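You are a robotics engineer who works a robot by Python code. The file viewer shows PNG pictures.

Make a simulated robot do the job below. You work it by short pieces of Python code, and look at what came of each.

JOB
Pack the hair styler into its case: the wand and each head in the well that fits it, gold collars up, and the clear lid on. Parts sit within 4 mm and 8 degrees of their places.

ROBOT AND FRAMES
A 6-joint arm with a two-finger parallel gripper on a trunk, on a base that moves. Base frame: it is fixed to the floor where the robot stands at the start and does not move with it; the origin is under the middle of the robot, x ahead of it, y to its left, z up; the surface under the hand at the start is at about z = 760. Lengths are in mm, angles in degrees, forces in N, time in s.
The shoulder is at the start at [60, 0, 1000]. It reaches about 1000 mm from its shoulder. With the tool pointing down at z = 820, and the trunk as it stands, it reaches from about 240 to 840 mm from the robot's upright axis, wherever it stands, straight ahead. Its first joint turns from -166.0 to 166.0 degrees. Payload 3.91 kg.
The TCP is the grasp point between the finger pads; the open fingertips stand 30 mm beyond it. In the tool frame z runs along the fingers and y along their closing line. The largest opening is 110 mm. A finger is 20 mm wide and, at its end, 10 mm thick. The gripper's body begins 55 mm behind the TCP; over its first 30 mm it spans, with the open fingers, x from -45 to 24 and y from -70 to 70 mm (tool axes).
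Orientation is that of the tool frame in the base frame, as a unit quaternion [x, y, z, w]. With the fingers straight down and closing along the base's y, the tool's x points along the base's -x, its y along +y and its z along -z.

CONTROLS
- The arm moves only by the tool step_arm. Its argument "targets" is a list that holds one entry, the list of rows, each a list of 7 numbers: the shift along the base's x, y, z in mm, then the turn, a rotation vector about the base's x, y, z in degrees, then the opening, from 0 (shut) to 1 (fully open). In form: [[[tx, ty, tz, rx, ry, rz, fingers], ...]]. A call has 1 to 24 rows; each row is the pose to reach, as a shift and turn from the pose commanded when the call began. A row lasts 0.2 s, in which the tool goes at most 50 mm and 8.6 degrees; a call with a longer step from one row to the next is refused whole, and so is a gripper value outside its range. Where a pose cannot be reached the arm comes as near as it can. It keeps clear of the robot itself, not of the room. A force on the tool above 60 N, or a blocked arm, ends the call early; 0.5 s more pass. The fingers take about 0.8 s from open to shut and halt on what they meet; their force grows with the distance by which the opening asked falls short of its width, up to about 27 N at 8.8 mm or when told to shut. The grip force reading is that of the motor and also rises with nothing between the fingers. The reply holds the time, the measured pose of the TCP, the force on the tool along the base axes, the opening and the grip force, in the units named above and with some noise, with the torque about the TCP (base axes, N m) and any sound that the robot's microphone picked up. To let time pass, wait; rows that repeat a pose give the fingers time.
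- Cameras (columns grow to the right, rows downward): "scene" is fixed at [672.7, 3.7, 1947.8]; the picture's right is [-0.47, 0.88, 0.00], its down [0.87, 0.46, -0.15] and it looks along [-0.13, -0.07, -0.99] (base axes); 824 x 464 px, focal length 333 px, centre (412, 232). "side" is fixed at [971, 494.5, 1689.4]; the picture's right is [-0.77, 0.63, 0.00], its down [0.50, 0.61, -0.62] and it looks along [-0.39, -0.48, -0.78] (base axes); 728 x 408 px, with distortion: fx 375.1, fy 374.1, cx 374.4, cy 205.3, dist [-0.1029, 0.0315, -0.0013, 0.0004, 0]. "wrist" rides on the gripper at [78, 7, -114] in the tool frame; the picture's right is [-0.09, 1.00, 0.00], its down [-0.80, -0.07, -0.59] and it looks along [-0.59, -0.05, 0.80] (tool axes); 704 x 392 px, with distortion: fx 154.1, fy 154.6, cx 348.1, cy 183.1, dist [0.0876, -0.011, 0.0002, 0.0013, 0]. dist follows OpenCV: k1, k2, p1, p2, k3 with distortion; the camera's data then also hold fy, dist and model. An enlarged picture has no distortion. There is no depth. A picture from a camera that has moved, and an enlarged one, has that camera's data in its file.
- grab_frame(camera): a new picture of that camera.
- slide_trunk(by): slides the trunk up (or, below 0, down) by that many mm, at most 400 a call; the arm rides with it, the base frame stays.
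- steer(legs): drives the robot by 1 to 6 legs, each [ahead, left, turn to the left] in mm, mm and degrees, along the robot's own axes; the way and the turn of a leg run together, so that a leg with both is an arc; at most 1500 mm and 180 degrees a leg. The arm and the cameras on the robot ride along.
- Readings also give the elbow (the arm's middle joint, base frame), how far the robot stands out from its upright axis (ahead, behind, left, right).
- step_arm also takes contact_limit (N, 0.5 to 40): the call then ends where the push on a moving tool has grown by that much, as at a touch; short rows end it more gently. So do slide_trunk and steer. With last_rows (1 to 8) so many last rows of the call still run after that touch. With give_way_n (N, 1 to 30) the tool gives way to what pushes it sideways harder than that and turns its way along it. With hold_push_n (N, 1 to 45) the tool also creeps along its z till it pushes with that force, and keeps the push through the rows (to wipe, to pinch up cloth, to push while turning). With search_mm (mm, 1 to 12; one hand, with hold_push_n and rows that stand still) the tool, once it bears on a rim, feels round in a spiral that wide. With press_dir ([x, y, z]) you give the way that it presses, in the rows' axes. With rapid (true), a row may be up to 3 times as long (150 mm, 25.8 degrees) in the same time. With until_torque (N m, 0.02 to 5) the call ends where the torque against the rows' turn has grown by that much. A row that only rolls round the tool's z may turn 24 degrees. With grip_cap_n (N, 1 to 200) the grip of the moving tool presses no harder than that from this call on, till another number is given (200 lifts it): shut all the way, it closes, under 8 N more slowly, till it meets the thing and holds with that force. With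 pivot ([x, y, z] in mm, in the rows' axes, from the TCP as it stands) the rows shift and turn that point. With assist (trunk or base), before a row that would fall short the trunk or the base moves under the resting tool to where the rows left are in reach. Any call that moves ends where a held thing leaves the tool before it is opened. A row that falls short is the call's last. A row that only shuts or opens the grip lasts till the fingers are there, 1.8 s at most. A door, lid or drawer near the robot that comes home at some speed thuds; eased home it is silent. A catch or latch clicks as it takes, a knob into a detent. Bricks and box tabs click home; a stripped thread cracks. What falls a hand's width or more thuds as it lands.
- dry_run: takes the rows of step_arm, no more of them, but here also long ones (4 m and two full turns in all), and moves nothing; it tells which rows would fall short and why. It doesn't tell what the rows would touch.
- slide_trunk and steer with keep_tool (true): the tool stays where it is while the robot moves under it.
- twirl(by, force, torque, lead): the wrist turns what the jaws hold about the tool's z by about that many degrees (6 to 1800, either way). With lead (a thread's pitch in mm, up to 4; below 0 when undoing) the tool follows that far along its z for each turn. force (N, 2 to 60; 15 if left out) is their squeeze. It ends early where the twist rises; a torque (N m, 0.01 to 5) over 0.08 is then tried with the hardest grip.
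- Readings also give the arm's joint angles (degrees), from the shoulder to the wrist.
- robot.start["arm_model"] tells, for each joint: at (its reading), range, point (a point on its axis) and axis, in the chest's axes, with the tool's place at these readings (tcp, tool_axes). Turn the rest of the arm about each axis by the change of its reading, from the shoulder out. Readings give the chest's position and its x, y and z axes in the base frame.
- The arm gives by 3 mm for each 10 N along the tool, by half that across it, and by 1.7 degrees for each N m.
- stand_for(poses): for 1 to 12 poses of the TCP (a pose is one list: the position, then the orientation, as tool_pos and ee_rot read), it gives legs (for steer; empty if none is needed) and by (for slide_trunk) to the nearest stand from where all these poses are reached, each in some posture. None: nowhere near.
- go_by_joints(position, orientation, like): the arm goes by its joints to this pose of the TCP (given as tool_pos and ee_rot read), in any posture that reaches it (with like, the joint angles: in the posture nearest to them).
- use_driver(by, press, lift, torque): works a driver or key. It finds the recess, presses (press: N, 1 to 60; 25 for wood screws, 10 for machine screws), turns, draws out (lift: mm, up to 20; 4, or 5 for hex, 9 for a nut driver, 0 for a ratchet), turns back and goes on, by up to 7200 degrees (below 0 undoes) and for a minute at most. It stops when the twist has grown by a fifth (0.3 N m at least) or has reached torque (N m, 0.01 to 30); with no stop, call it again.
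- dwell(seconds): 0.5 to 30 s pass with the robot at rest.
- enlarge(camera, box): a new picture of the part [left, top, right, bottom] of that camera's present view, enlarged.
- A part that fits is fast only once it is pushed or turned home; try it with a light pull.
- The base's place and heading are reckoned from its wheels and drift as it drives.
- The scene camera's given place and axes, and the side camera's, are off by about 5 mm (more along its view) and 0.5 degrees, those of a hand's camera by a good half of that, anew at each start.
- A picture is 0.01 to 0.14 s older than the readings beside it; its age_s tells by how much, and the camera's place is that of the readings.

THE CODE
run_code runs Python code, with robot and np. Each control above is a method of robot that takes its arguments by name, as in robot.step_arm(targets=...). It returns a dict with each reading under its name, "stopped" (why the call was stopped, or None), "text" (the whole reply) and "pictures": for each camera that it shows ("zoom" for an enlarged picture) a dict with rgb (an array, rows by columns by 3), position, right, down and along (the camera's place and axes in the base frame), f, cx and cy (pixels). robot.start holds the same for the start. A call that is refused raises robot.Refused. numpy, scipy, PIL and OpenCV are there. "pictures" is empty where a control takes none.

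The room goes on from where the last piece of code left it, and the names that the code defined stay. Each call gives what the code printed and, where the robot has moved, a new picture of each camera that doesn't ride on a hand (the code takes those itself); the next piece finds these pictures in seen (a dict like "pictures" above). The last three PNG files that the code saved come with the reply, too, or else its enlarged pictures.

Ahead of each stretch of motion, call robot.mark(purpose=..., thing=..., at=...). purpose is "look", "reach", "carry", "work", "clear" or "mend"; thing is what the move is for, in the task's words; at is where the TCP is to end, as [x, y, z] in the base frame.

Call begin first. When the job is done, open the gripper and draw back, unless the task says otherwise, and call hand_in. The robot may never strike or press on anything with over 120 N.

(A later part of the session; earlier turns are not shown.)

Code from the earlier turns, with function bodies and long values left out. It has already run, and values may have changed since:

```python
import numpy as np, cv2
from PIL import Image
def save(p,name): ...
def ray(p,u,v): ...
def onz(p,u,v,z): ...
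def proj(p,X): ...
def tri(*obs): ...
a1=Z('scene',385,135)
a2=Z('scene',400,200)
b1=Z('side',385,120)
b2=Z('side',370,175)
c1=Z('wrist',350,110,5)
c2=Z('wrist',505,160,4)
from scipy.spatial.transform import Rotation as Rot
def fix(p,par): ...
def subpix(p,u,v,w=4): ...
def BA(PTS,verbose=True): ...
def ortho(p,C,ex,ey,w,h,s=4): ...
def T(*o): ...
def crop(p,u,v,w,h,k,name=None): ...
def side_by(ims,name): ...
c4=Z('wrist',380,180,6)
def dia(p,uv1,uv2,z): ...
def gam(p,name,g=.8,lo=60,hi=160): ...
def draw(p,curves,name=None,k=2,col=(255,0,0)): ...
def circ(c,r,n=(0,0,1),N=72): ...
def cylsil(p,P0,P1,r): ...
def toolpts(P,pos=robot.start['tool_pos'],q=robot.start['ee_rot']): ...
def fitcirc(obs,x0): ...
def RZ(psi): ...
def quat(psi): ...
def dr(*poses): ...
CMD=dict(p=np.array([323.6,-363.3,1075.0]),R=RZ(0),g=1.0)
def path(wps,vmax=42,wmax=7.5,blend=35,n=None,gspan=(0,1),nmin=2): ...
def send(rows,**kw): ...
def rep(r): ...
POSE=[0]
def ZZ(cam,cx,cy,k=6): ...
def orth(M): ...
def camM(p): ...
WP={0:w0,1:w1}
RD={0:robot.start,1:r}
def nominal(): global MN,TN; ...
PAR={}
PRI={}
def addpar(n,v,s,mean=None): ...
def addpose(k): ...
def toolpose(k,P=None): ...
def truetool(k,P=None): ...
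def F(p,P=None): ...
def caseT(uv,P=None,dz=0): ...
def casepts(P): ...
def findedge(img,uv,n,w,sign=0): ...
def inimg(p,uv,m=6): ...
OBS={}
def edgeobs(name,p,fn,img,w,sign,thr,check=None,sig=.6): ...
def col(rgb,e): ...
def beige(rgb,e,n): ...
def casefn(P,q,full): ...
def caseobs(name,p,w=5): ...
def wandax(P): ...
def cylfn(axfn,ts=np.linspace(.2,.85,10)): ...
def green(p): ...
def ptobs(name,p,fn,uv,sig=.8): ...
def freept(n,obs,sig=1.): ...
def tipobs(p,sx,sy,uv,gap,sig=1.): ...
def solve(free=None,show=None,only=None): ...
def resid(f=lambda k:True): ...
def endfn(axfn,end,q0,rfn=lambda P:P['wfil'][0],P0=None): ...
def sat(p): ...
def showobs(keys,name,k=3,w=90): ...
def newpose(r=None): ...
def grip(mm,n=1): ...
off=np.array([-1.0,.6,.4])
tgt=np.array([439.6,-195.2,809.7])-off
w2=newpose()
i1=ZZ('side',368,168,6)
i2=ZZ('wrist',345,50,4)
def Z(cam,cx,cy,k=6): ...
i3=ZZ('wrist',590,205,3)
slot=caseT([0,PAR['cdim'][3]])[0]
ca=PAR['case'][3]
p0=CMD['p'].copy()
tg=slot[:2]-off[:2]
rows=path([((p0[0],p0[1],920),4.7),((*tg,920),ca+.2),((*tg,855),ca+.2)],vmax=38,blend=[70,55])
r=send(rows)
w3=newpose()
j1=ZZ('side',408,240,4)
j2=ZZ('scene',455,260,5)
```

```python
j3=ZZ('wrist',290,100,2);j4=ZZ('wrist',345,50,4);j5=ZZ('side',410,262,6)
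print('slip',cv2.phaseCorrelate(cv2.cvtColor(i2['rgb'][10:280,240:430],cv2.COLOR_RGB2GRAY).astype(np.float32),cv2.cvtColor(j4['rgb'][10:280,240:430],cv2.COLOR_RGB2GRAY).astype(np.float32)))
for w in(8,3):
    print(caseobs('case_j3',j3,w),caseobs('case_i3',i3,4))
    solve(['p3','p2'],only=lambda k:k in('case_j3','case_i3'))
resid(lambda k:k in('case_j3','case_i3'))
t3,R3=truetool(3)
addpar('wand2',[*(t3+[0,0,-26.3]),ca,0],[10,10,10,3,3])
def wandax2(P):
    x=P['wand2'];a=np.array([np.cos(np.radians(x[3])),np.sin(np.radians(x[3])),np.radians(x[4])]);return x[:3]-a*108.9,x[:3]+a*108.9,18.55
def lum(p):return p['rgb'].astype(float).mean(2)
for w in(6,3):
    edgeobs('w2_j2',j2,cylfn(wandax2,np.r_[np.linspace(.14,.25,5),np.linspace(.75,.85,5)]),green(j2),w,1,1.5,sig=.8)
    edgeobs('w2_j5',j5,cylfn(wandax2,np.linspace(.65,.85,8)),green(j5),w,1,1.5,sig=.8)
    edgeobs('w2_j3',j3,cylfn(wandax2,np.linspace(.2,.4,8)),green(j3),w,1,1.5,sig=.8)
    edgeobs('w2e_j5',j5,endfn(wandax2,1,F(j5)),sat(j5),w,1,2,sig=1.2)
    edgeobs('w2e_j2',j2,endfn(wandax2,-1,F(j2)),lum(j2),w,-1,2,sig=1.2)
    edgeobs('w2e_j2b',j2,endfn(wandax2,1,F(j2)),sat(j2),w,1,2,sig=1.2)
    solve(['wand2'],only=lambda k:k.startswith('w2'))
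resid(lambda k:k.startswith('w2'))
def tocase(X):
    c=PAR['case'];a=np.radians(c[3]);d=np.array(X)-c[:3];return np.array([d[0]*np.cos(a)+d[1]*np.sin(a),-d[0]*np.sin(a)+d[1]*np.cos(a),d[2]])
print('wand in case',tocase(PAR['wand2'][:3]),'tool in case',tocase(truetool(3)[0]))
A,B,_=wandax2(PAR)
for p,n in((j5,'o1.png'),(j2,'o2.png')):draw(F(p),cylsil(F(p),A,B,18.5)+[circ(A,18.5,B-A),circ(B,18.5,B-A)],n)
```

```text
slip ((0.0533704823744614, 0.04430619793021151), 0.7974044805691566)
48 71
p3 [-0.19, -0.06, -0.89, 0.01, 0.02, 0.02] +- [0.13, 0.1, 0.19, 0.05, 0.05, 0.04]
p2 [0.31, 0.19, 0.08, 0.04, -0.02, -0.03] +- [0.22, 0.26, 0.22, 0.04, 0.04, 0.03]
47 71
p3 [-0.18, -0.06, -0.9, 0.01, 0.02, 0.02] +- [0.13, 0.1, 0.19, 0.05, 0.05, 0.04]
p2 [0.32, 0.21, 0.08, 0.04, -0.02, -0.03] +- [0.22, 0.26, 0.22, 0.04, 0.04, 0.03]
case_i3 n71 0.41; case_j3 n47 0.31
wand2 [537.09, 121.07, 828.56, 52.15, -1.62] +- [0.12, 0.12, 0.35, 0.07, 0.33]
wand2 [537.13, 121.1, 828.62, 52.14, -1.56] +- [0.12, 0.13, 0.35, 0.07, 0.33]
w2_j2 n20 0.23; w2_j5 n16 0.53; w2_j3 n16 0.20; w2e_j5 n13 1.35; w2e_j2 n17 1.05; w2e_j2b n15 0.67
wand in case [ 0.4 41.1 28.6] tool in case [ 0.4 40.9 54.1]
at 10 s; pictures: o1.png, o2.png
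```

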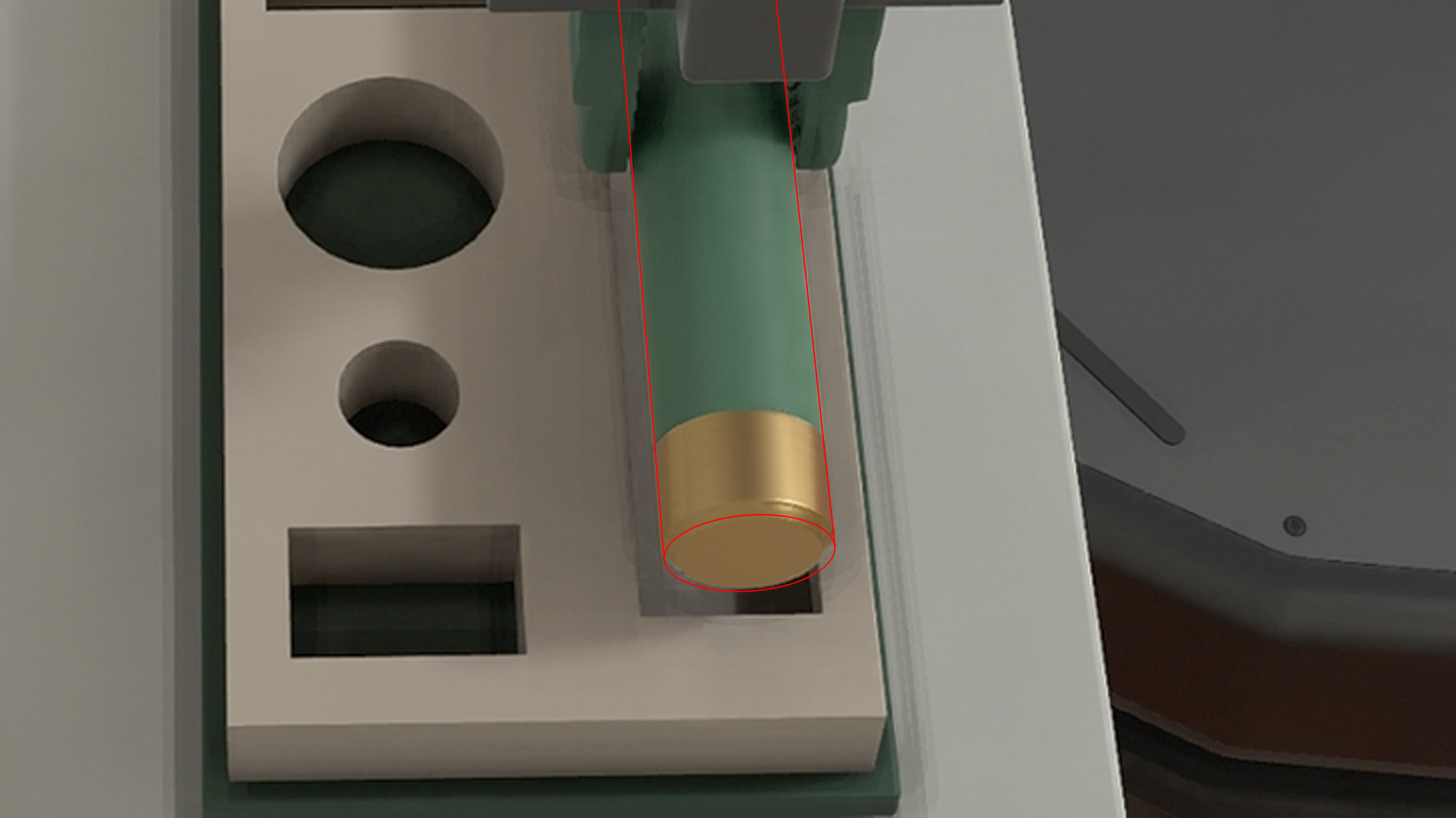

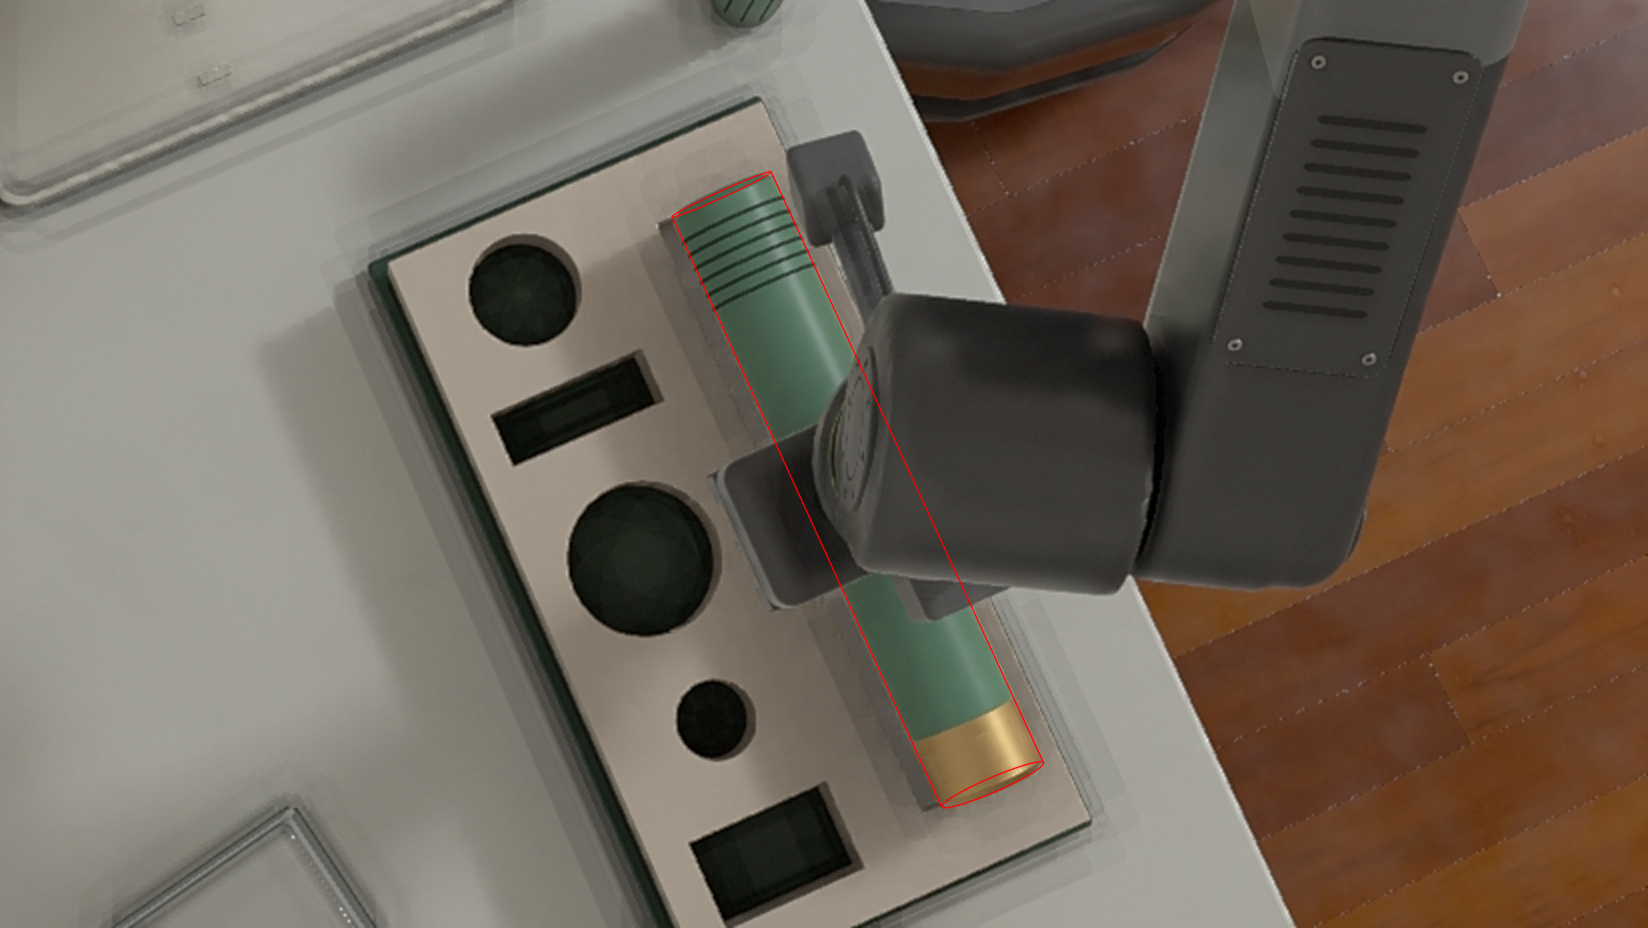

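```python
def cdir(du,dv,dz=0):
    a=np.radians(PAR['case'][3]);return np.array([du*np.cos(a)-dv*np.sin(a),du*np.sin(a)+dv*np.cos(a),dz])
def descend(dxy,dz,dyaw=0,first=7,step=5,drot=(0,0),**kw):
    n=int(np.ceil(abs(dz)/step));rows=[]
    for i in range(1,n+1):
        z=dz*i/n;f=min(1,abs(z)/first);rows.append([dxy[0]*f,dxy[1]*f,z,drot[0]*f,drot[1]*f,dyaw*f,CMD['g']])
    return send(rows,**kw)
r=descend(cdir(-.4,-.9),-24,-.2,contact_limit=6);rep(r)
w4=newpose()
k1=ZZ('side',410,250,4);save(k1,'k1.png');k2=ZZ('scene',455,262,5);save(k2,'k2.png')
```

```text
t 11.2 pos [539.3, 120.2, 831.3] cmd [539.1 118.7 831. ] rot err [-0.1, 0.21, 0.11] F [0.6, -0.4, -4.6] T [0.02, 0.0, 0.03] gap 37.2 grip 27.1 stopped None
pose 4 [538.7 119.7 831.6] minus cmd [-0.3  1.   0.6] rot [-0.15, 0.06, 0.12]
at 11 s; pictures: scene, side, k1.png, k2.png
```

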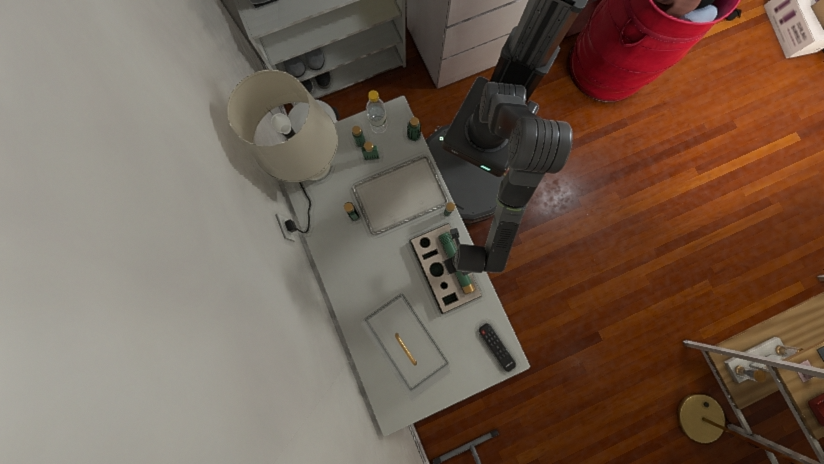

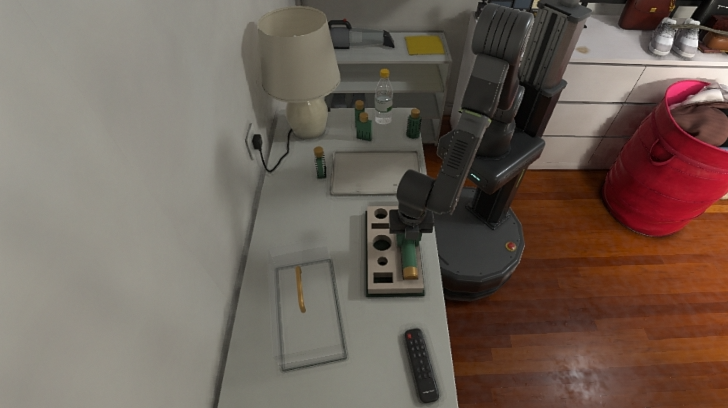

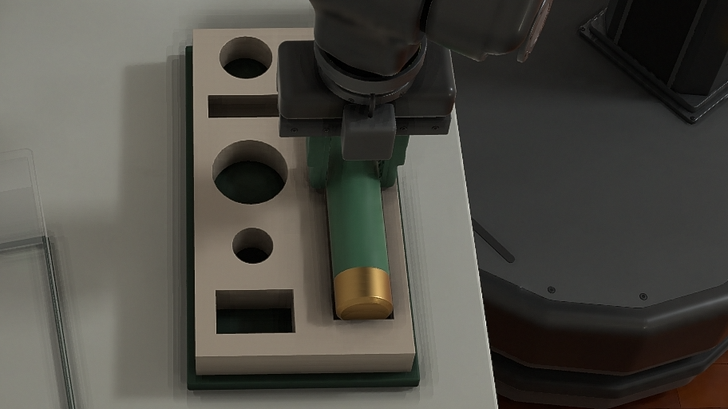

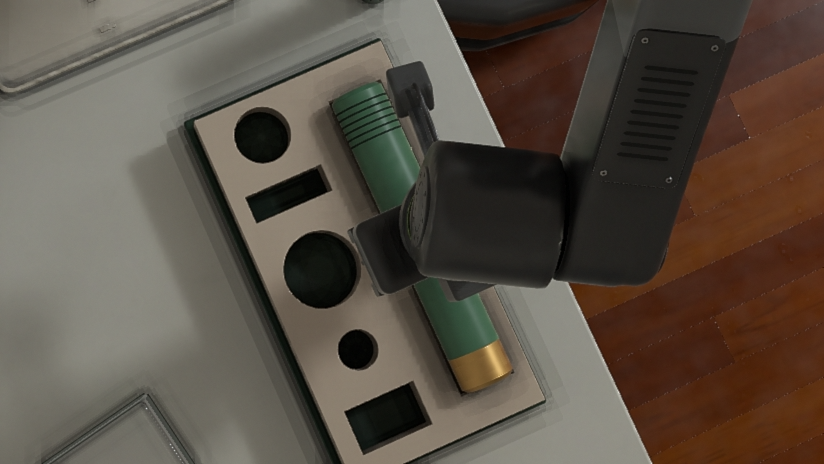

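```python
def T(*o): return tri(*[(F(p),u,v) for p,u,v in o])
q1=T((a2,55+300/4,230+517/4),(b2,10+(680-520)/4,25+803/4))[0];q2=T((a2,55+470/4,230+435/4),(b2,10+(890-520)/4,25+792/4))[0]
q3,q4,q5=[onz(F(c4),u,v,765) for u,v in[(316,149),(286,188),(387,185)]]
print(q1,q2,q3,q4,q5,np.degrees(np.arctan2(*(q2-q1)[1::-1]))-90,np.degrees(np.arctan2(*(q5-q3)[1::-1])))
hD=PAR['hD'].copy();psiD=54.8-90
robot.mark(purpose='clear',thing='wand',at=[538.,120.,900.])
r=send([[0,0,-.7,0,0,0,0],[0,0,-.7,0,0,0,50/110]]);rep(r)
robot.mark(purpose='reach',thing='paddle brush head',at=[float(hD[0]),float(hD[1]),879.])
p0=CMD['p'].copy();tg=hD[:2]-[-.8,.6]
rows=path([((p0[0],p0[1],955),ca,50),((*tg,955),psiD,48),((*tg,920),psiD,48)],vmax=44,wmax=8,blend=[70,40])
r=send(rows);rep(r)
w5=newpose();save(w5,'w5.png')
k3=ZZ('side',400,250,4);save(k3,'k3.png');k4=ZZ('wrist',348,140,3);save(k4,'k4.png')
```

```text
[ 577.3 -277.8  761.4] [ 553.7 -261.1  761.6] [ 523.8 -301.5  765. ] [ 548.1 -318.   765. ] [ 551.3 -262.1  765. ] 54.65695258326957 55.137446676263934
t 12.1 pos [538.6, 119.1, 830.3] cmd [539.1 118.7 830.3] rot err [-0.0, -0.26, 0.11] F [-0.6, 0.7, 0.2] T [0.0, 0.0, -0.02] gap 50.5 grip 0.2 stopped None
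t 16.7 pos [552.6, -288.8, 917.8] cmd [ 552.4 -289.4  920. ] rot err [0.14, 0.07, 0.03] F [0.7, 0.6, -0.4] T [0.0, 0.0, 0.0] gap 48.5 grip 0.0 stopped None
pose 5 [ 551.9 -287.3  920. ] minus cmd [-0.5  2.1 -0. ] rot [-0.04, -0.15, -0.04]
at 17 s; pictures: scene, side, w5.png, k3.png, k4.png
```

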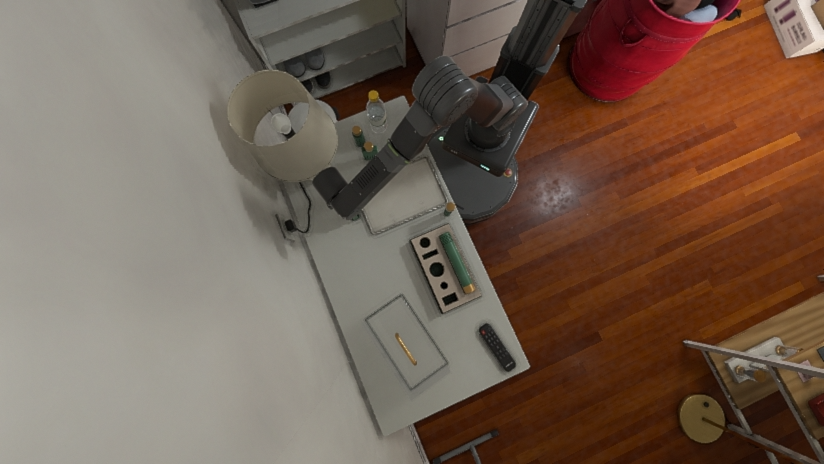

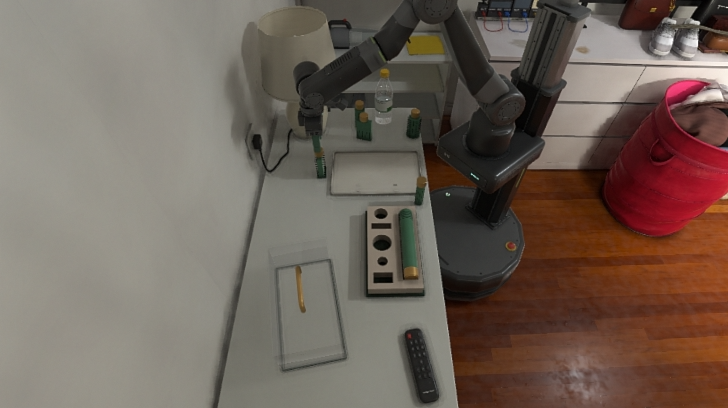

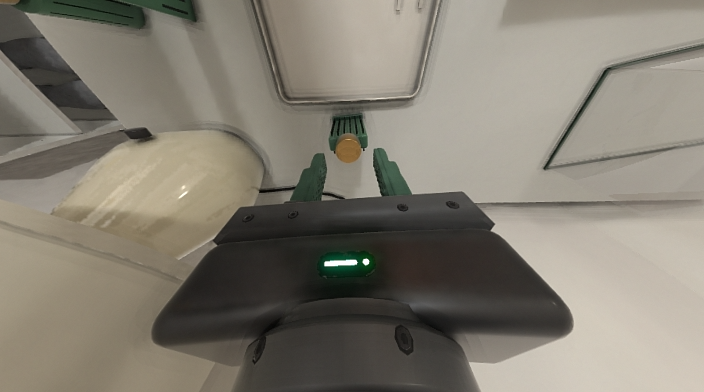

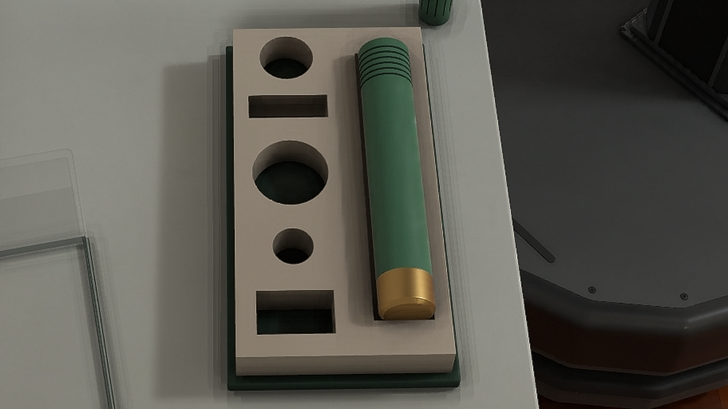

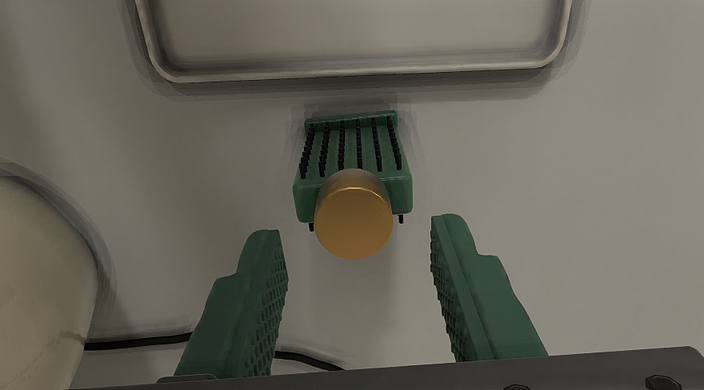

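```python
k5=ZZ('wrist',349,140,6)
def gold(p):
    c=p['rgb'].astype(float);return 200*(c[...,0]-c[...,2])/(c.sum(2)+10)
addpar('rc',[14.8],.5)
def collarfn(name,q0,span=100):
    c=PAR[name][:3];v=c-q0['position'];a0=np.arctan2(v[1],v[0]);ph=a0+np.radians(np.linspace(-span,span,21))
    def fn(P,q,full):
        c=P[name][:3];R=P['rc'][0];n=np.c_[np.cos(ph),np.sin(ph),0*ph];X=c+R*n
        if not full:return X
        return X,X-.3*n,X+.3*np.c_[-n[:,1],n[:,0],0*ph]
    return fn
def collarobs(name,tag,p,w=6,span=90):return edgeobs('col_%s_%s'%(name,tag),p,collarfn(name,F(p),span),gold(p),w,1,2,sig=.7)
for n in list(OBS):
    if n[:3] in('hA_','hB_','hC_','hD_','hE_'):del OBS[n]
for n,ps in dict(hA=dict(a1=a1,b1=b1,c1=c1),hB=dict(a1=a1,b1=b1,c1=c1),hC=dict(a1=a1,b1=b1),hD=dict(a2=a2,b2=b2,k5=k5),hE=dict(a2=a2,b2=b2,c2=c2)).items():
    for t,p in ps.items():collarobs(n,t,p,9 if p is k5 else 4)
solve(['hA','hB','hC','hD','hE','rc','p5'],only=lambda k:k.startswith('col'));resid(lambda k:k.startswith('col'))
def boxc(c,yaw,a,b,z):
    an=np.radians(yaw);e1=np.array([np.cos(an),np.sin(an),0]);e2=np.array([-np.sin(an),np.cos(an),0]);c=np.array([c[0],c[1],z])
    return np.array([c+s*a*e1+t*b*e2 for s,t in((1,1),(1,-1),(-1,-1),(-1,1),(1,1))])
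h=PAR['hD']
im=draw(F(k5),[circ(h,14.8),circ(h-[0,0,24],14.8),boxc(h,54.8,24.5,14.5,760.5),boxc(h,54.8,24.5,14.5,766),boxc(h,54.8,24.5,8,845)],None,3)
Image.fromarray(im[:,500:1600]).save('o1.png')
```

```text
hA [300.66, -400.87, 869.7] +- [0.08, 0.09, 0.17]
hB [331.65, -336.57, 868.94] +- [0.08, 0.08, 0.16]
hC [177.22, -239.56, 869.01] +- [0.26, 0.19, 0.31]
hD [551.52, -289.66, 868.41] +- [0.12, 0.18, 0.25]
hE [387.75, 10.77, 868.72] +- [0.09, 0.09, 0.14]
rc [14.7] +- [0.04]
p5 [-0.54, -0.83, -0.12, -0.01, 0.01, -0.0] +- [0.22, 0.18, 0.33, 0.05, 0.05, 0.05]
col_hA_a1 n21 0.54; col_hA_b1 n21 0.60; col_hA_c1 n21 0.84; col_hB_a1 n21 0.32; col_hB_b1 n21 0.39; col_hB_c1 n21 0.66; col_hC_a1 n16 1.16; col_hC_b1 n21 0.55; col_hD_a2 n21 0.98; col_hD_b2 n21 0.14; col_hD_k5 n21 0.24; col_hE_a2 n21 0.47; col_hE_b2 n21 0.17; col_hE_c2 n21 1.50
at 17 s; pictures: o1.png
```

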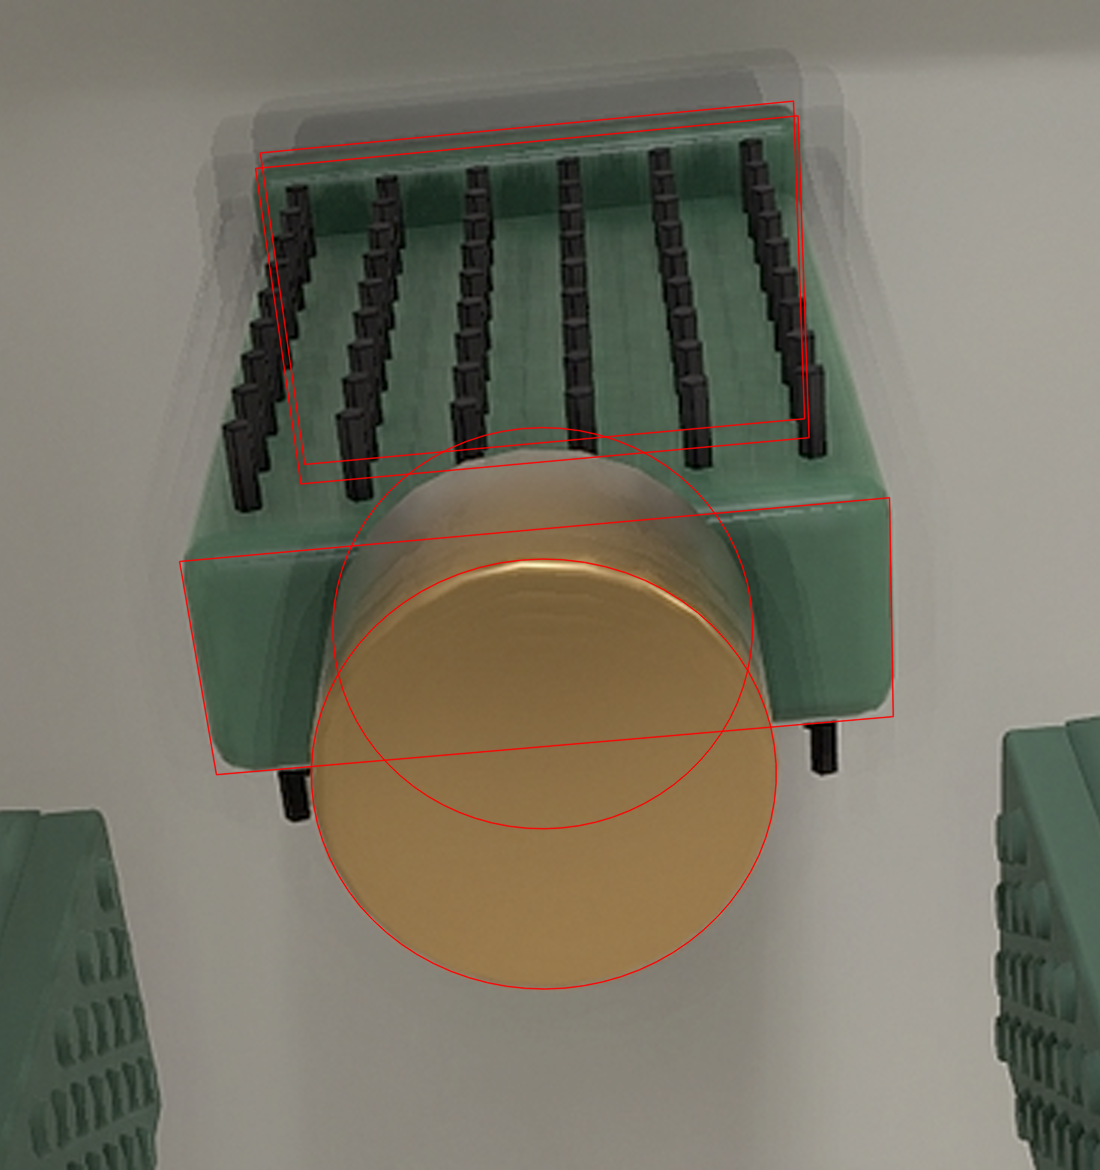

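```python
def pickdown(name,ztcp=879.,R=None,gap=46):
    t,Rr=truetool(POSE[0]);d=np.r_[PAR[name][:2],ztcp]-t;print('delta',d)
    tg=CMD['p']+d;R=R or CMD['R']
    rows=path([(CMD['p']+d*[1,1,.45],R,gap),(tg,R,gap)],vmax=16)
    r=send(np.vstack([rows,np.r_[rows[-1,:6],0]]));rep(r);return r
r=pickdown('hD')
w6=newpose();l1=ZZ('wrist',349,150,6);save(l1,'l1.png');l2=ZZ('side',320,160,6);save(l2,'l2.png')
```

```text
delta [  0.2  -1.5 -40.9]
t 19.0 pos [550.9, -290.6, 878.6] cmd [ 552.6 -291.   879.1] rot err [-0.07, 0.14, 0.03] F [0.7, -0.4, 0.4] T [0.01, -0.01, 0.0] gap 28.8 grip 27.1 stopped None
pose 6 [ 552.3 -291.   879. ] minus cmd [-0.3 -0.  -0.2] rot [-0.18, -0.03, 0.05]
at 19 s; pictures: scene, side, l1.png, l2.png
```

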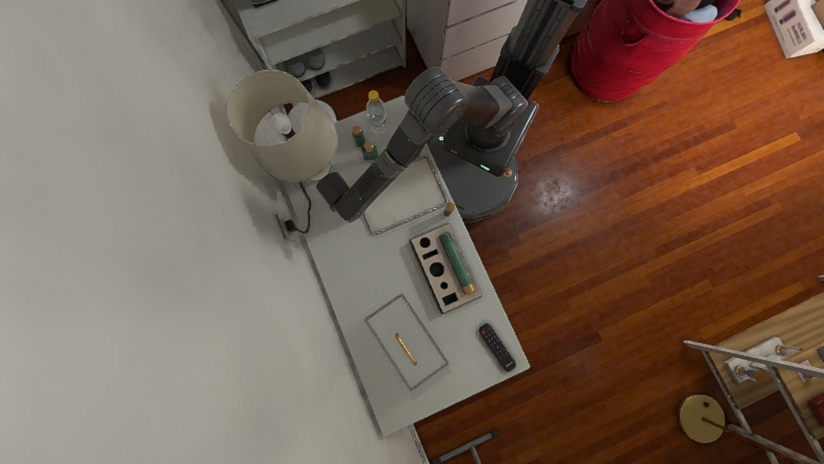

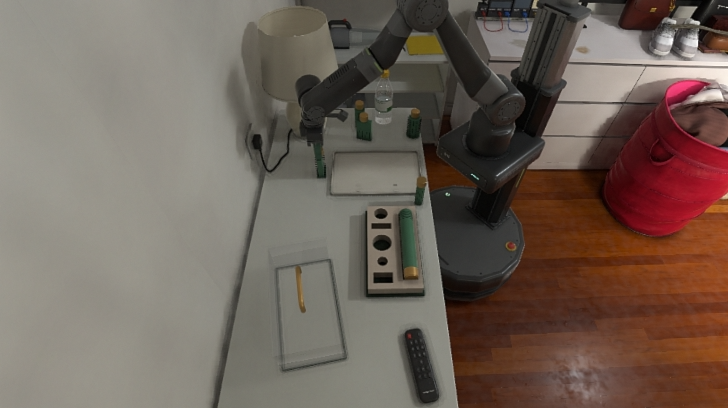

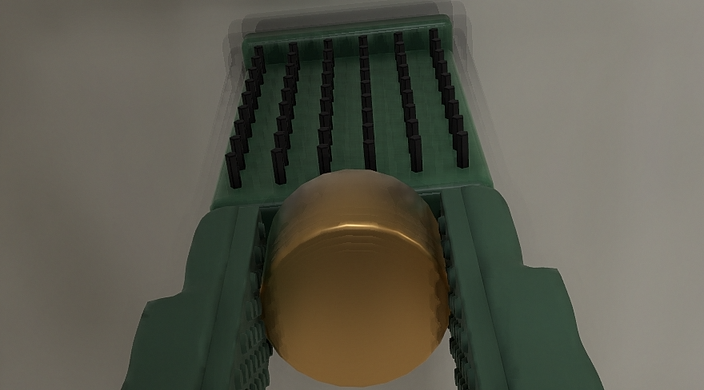

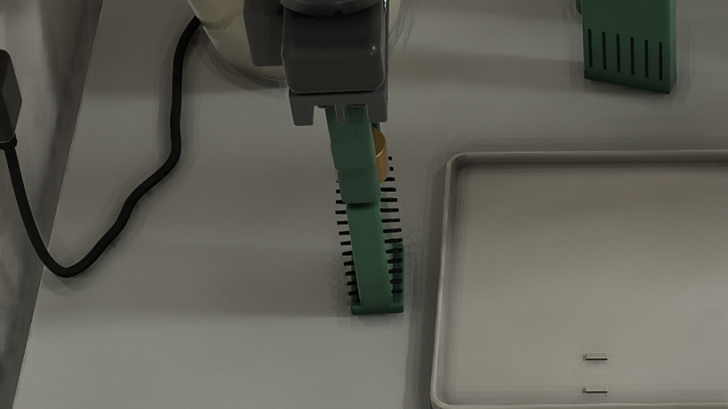

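```python
d=PAR['cdim'];WELL=dict(hA=(-108,-31.75),hB=(-63,-31.75),hC=(-6,-31.75),hE=(54,-31.75),hD=(104,-31.75))
off=np.array([-.8,1.0,0])
wp=caseT(WELL['hD'])[0]
robot.mark(purpose='carry',thing='paddle brush head',at=[float(wp[0]),float(wp[1]),891.])
p0=CMD['p'].copy();tg=wp[:2]-off[:2]
rows=path([((p0[0],p0[1],965),psiD),((*tg,965),ca),((*tg,928),ca)],vmax=42,wmax=8,blend=[60,35])
r=send(rows);rep(r)
w7=newpose();save(w7,'w7.png')
m1=ZZ('wrist',349,150,6);m2=ZZ('wrist',350,100,2);m3=ZZ('side',384,270,6);save(m2,'m2.png');save(m3,'m3.png')
```

```text
t 23.4 pos [661.0, 157.7, 928.4] cmd [659.3 156.3 928. ] rot err [-0.31, 0.11, 0.06] F [0.4, -0.2, -0.6] T [0.0, -0.01, 0.02] gap 28.8 grip 27.3 stopped None
pose 7 [659.9 157.9 928.3] minus cmd [0.6 1.6 0.3] rot [-0.22, -0.01, -0.08]
at 23 s; pictures: scene, side, w7.png, m2.png, m3.png
```

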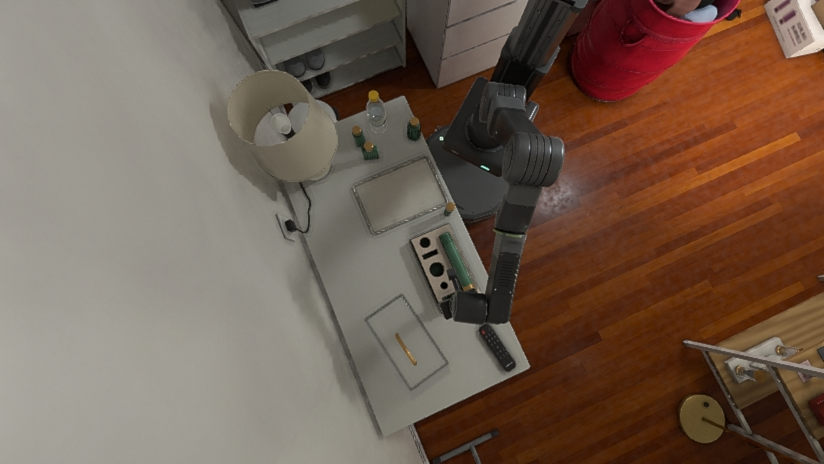

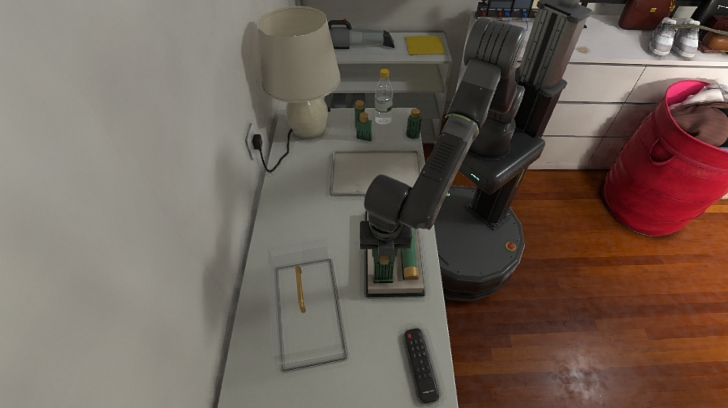

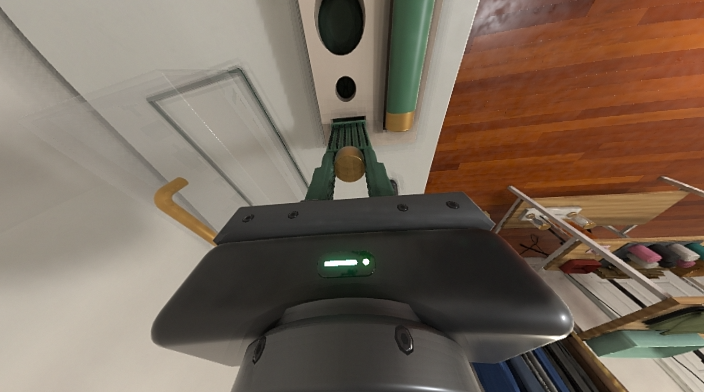

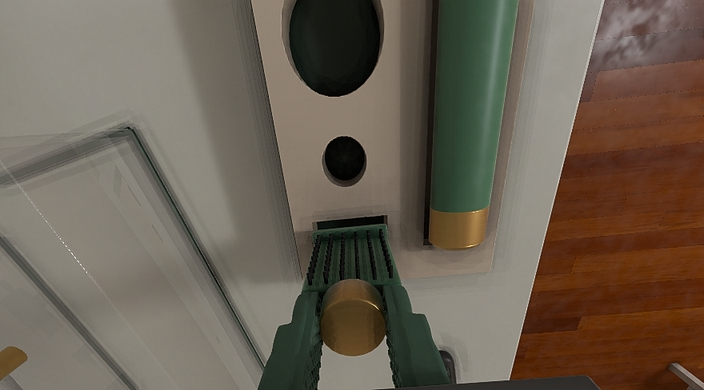

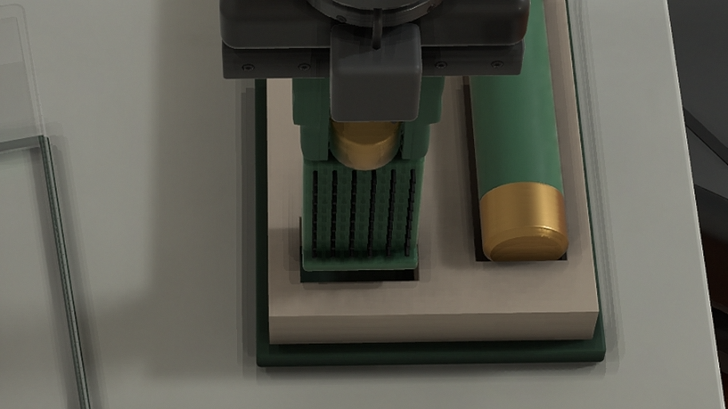

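```python
def locate(tag,pics,w0_=9):
    k='p%d'%POSE[0];PRI[k]=(np.zeros(6),np.array([.7,.7,.7,.05,.05,.05]))
    for w in(w0_,3):
        n=[caseobs('case_%s%d'%(tag,i),p,w) for i,p in enumerate(pics)]
        solve([k],only=lambda s:s.startswith('case_'+tag),show=[k] if w==3 else [])
    resid(lambda s:s.startswith('case_'+tag));t,Rr=truetool(POSE[0]);print('tool in case',tocase(t),'minus cmd',t-CMD['p'])
locate('m',[m2])
def linefn(pf):
    # pf(P)->list of (A,B,inward) edges
    def fn(P,q,full):
        X=[];X2=[];X3=[]
        for A,B,inw,N in pf(P):
            t=np.linspace(0,1,N)[:,None];x=A*(1-t)+B*t;X.append(x);X2.append(x+.3*inw);X3.append(x+(B-A)/np.linalg.norm(B-A)*.3)
        if not full:return np.vstack(X)
        return np.vstack(X),np.vstack(X2),np.vstack(X3)
    return fn
def footframe(P,n):
    x=P[n];a=np.radians(x[3]);return x[:3],np.array([np.cos(a),np.sin(a),0]),np.array([-np.sin(a),np.cos(a),0])
t7=truetool(7)[0];addpar('fD',[*t7[:2],t7[2]-118.7,ca],[5,5,2,3])
c,e1_,e2_=footframe(PAR,'fD')
ims=[]
for p,(u,v) in((m1,(348,60)),(m3,(360,255))):
    im=draw(F(p),[boxc(c,ca,14.5,24.5,c[2]),boxc(c,ca,14.5,24.5,c[2]+6)],None,4);im2=draw(F(p),[boxc(wp,ca,16,26,800)],None,4,(0,0,255))
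    u0=max(0,(u-130)*4);v0=max(0,(v-60)*4);ims.append(Image.fromarray(np.vstack([im[v0:v0+480,u0:u0+1040],im2[v0:v0+480,u0:u0+1040]])))
ims[0].save('o1.png');ims[1].save('o2.png');print(tocase(c))
```

```text
p7 [-0.66, 0.37, 0.35, 0.0, 0.01, -0.02] +- [0.16, 0.15, 0.43, 0.05, 0.05, 0.05]
case_m0 n33 0.52
tool in case [105.3 -31.7 128.6] minus cmd [-0.   2.   0.6]
[105.3 -31.7   9.9]
at 23 s; pictures: o1.png, o2.png
```

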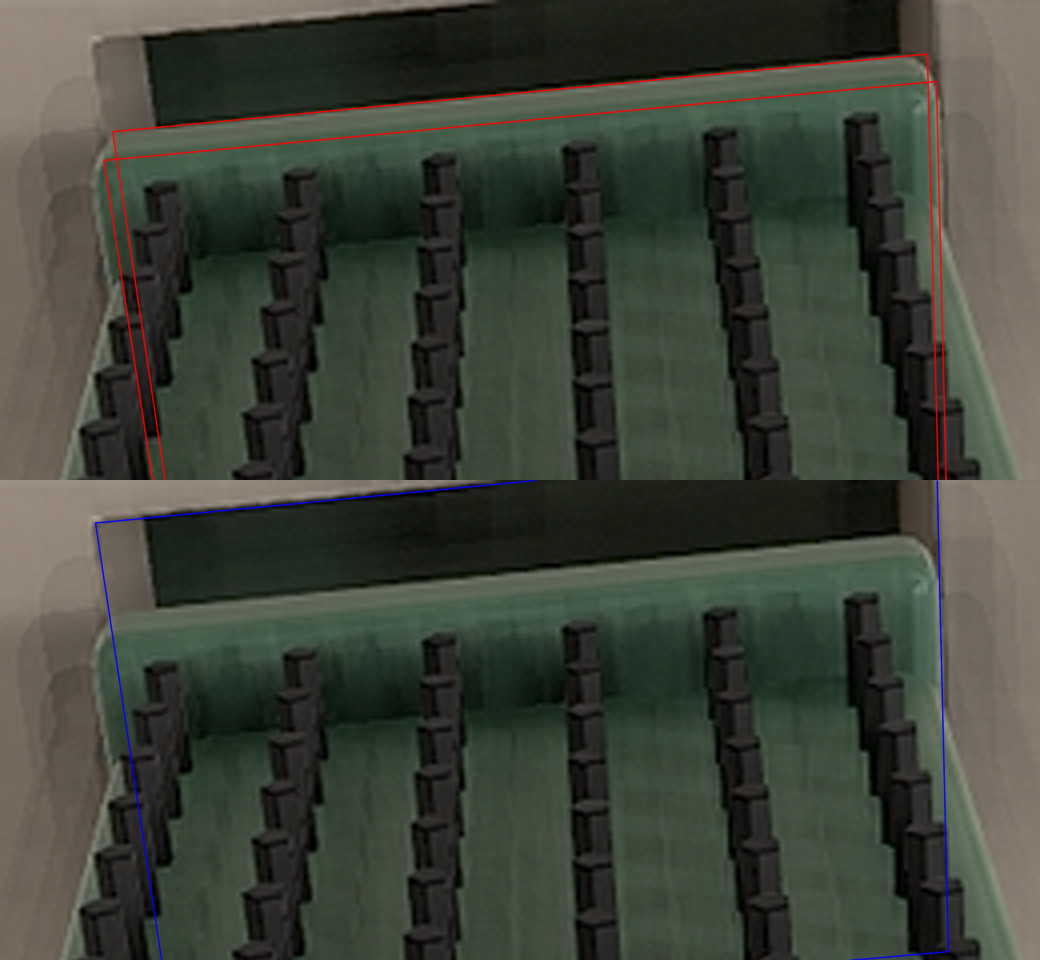

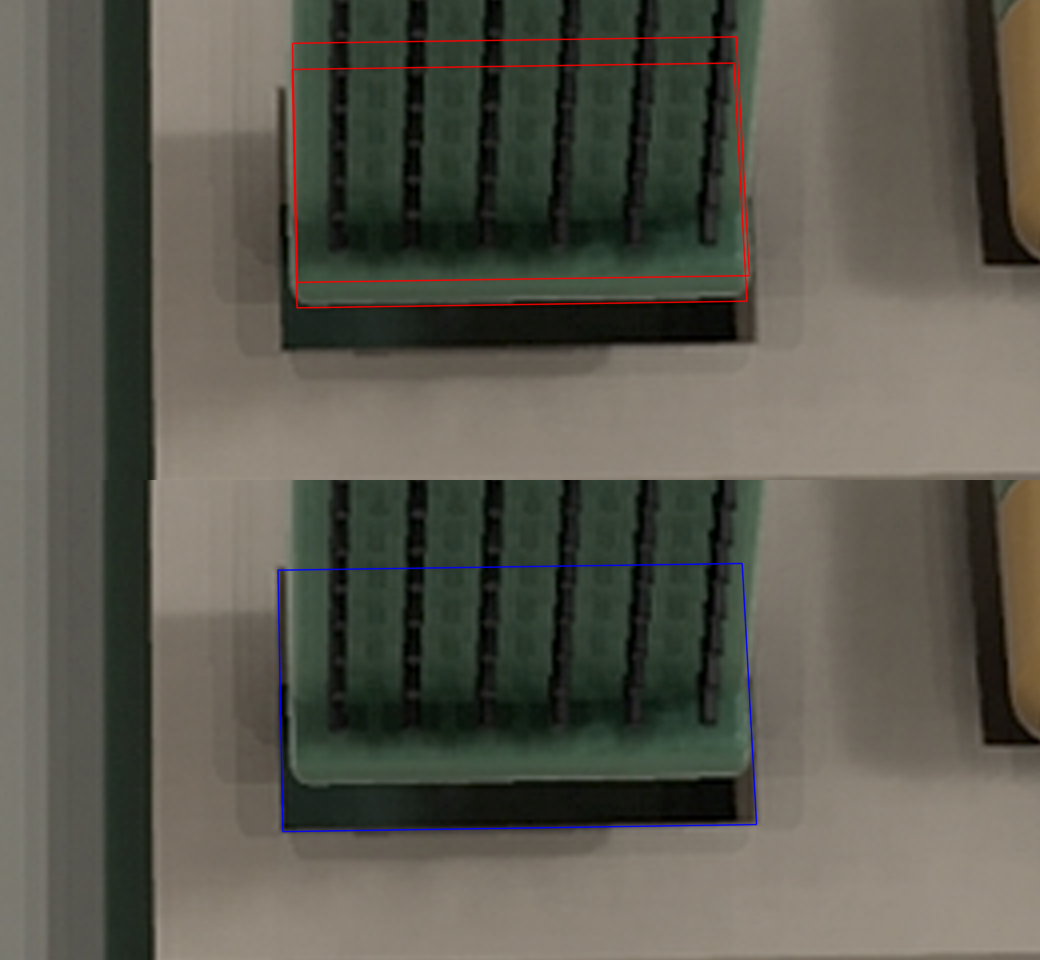

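```python
r=descend(cdir(-1.2,.2),-38,0,first=4.7,contact_limit=4);rep(r)
w8=newpose();m4=ZZ('side',384,270,6);save(m4,'m4.png');m5=ZZ('wrist',350,100,2);locate('n',[m5])
```

```text
t 25.4 pos [659.6, 156.6, 891.2] cmd [658.4 155.5 890. ] rot err [-0.2, 0.16, 0.06] F [-0.5, 0.3, -0.3] T [0.01, 0.01, 0.03] gap 28.8 grip 26.9 stopped None
pose 8 [660.3 157.6 891. ] minus cmd [1.9 2.1 1. ] rot [-0.2, -0.01, 0.01]
p8 [-2.33, 0.1, 0.11, 0.0, 0.02, -0.02] +- [0.13, 0.12, 0.41, 0.05, 0.05, 0.05]
case_n0 n30 0.45
tool in case [104.  -31.1  91. ] minus cmd [-0.4  2.2  1.1]
at 25 s; pictures: scene, side, m4.png
```

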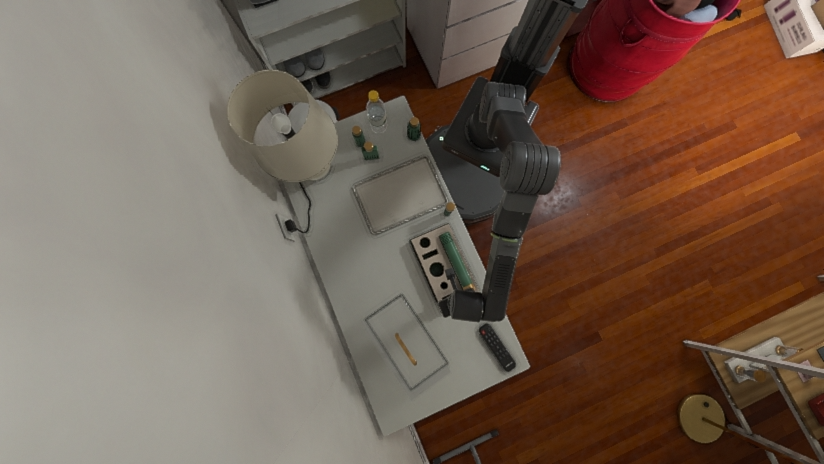

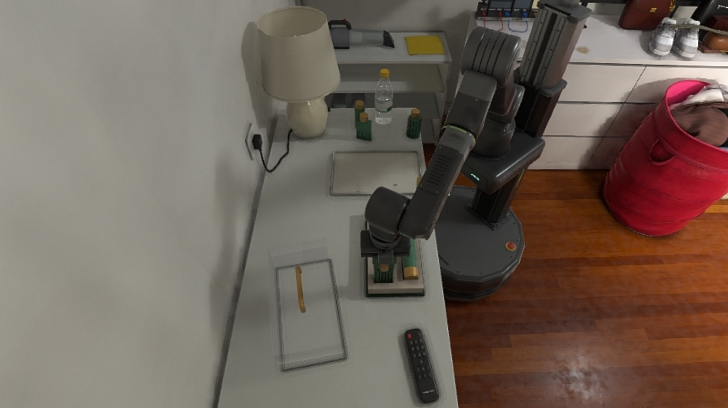

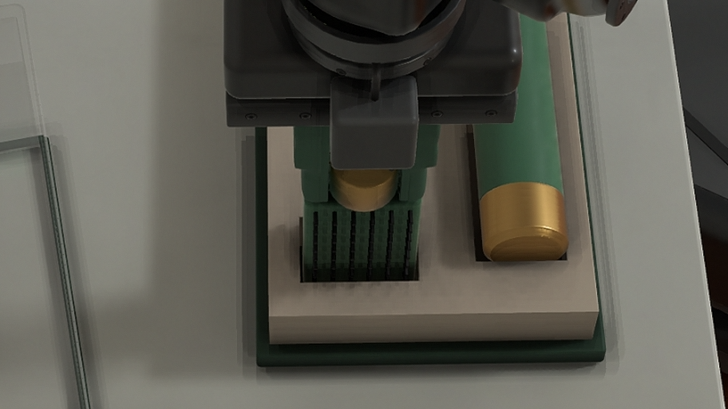

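```python
def release(thing,dz=-.5,gap=46):
    robot.mark(purpose='clear',thing=thing,at=[float(CMD['p'][0]),float(CMD['p'][1]),float(CMD['p'][2]+45)])
    r=send([[0,0,dz,0,0,0,0],[0,0,dz,0,0,0,gap/110]] if dz else [[0,0,0,0,0,0,gap/110]]);rep(r)
release('paddle brush head')
h=PAR['hE'];robot.mark(purpose='reach',thing='thin barrel head',at=[float(h[0]),float(h[1]),879.])
p0=CMD['p'].copy();tg=h[:2]-[-.8,1.2]
rows=path([((p0[0],p0[1],955),ca,46),((*tg,950),ca,46),((*tg,918),ca,46)],vmax=44,blend=[30,35])
r=send(rows);rep(r)
w9=newpose();save(w9,'w9.png')
n1=ZZ('wrist',349,140,6);n2=ZZ('side',384,262,6);save(n2,'n2.png')
def aim(name,p,tag):
    k='p%d'%POSE[0];PRI[k]=(np.zeros(6),np.array([1.,1.,.5,.05,.05,.05]))
    for w in(14,4):
        collarobs(name,tag,p,w);solve([k],only=lambda s:s=='col_%s_%s'%(name,tag),show=[k] if w==4 else [])
    resid(lambda s:s=='col_%s_%s'%(name,tag));t=truetool(POSE[0])[0];print('tool',t,'minus cmd',t-CMD['p'],'head',PAR[name])
aim('hE',n1,'n1')
draw(F(n1),[circ(h,14.8),circ(h-[0,0,23],14.8),circ([h[0],h[1],760.5],12.5)],'o1.png',2);
```

```text
t 26.1 pos [659.7, 157.1, 890.5] cmd [658.4 155.5 889.5] rot err [-0.2, 0.16, 0.06] F [0.4, -0.8, 0.0] T [0.01, 0.0, 0.05] gap 45.5 grip 0.0 stopped None
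t 29.0 pos [388.9, 9.3, 919.7] cmd [388.6   9.6 918. ] rot err [-0.21, -0.1, -0.04] F [0.0, 0.3, 0.4] T [0.0, 0.01, 0.0] gap 45.5 grip 0.2 stopped None
pose 9 [388.4   9.7 919.6] minus cmd [-0.1  0.1  1.6] rot [-0.08, -0.13, 0.01]
p9 [-0.45, 0.1, -0.23, 0.0, 0.0, 0.0] +- [0.17, 0.2, 0.42, 0.05, 0.05, 0.05]
col_hE_n1 n21 0.87
tool [388.    9.8 919.4] minus cmd [-0.6  0.2  1.4] head [387.8  10.8 868.7]
at 29 s; pictures: scene, side, w9.png, n2.png, o1.png
```

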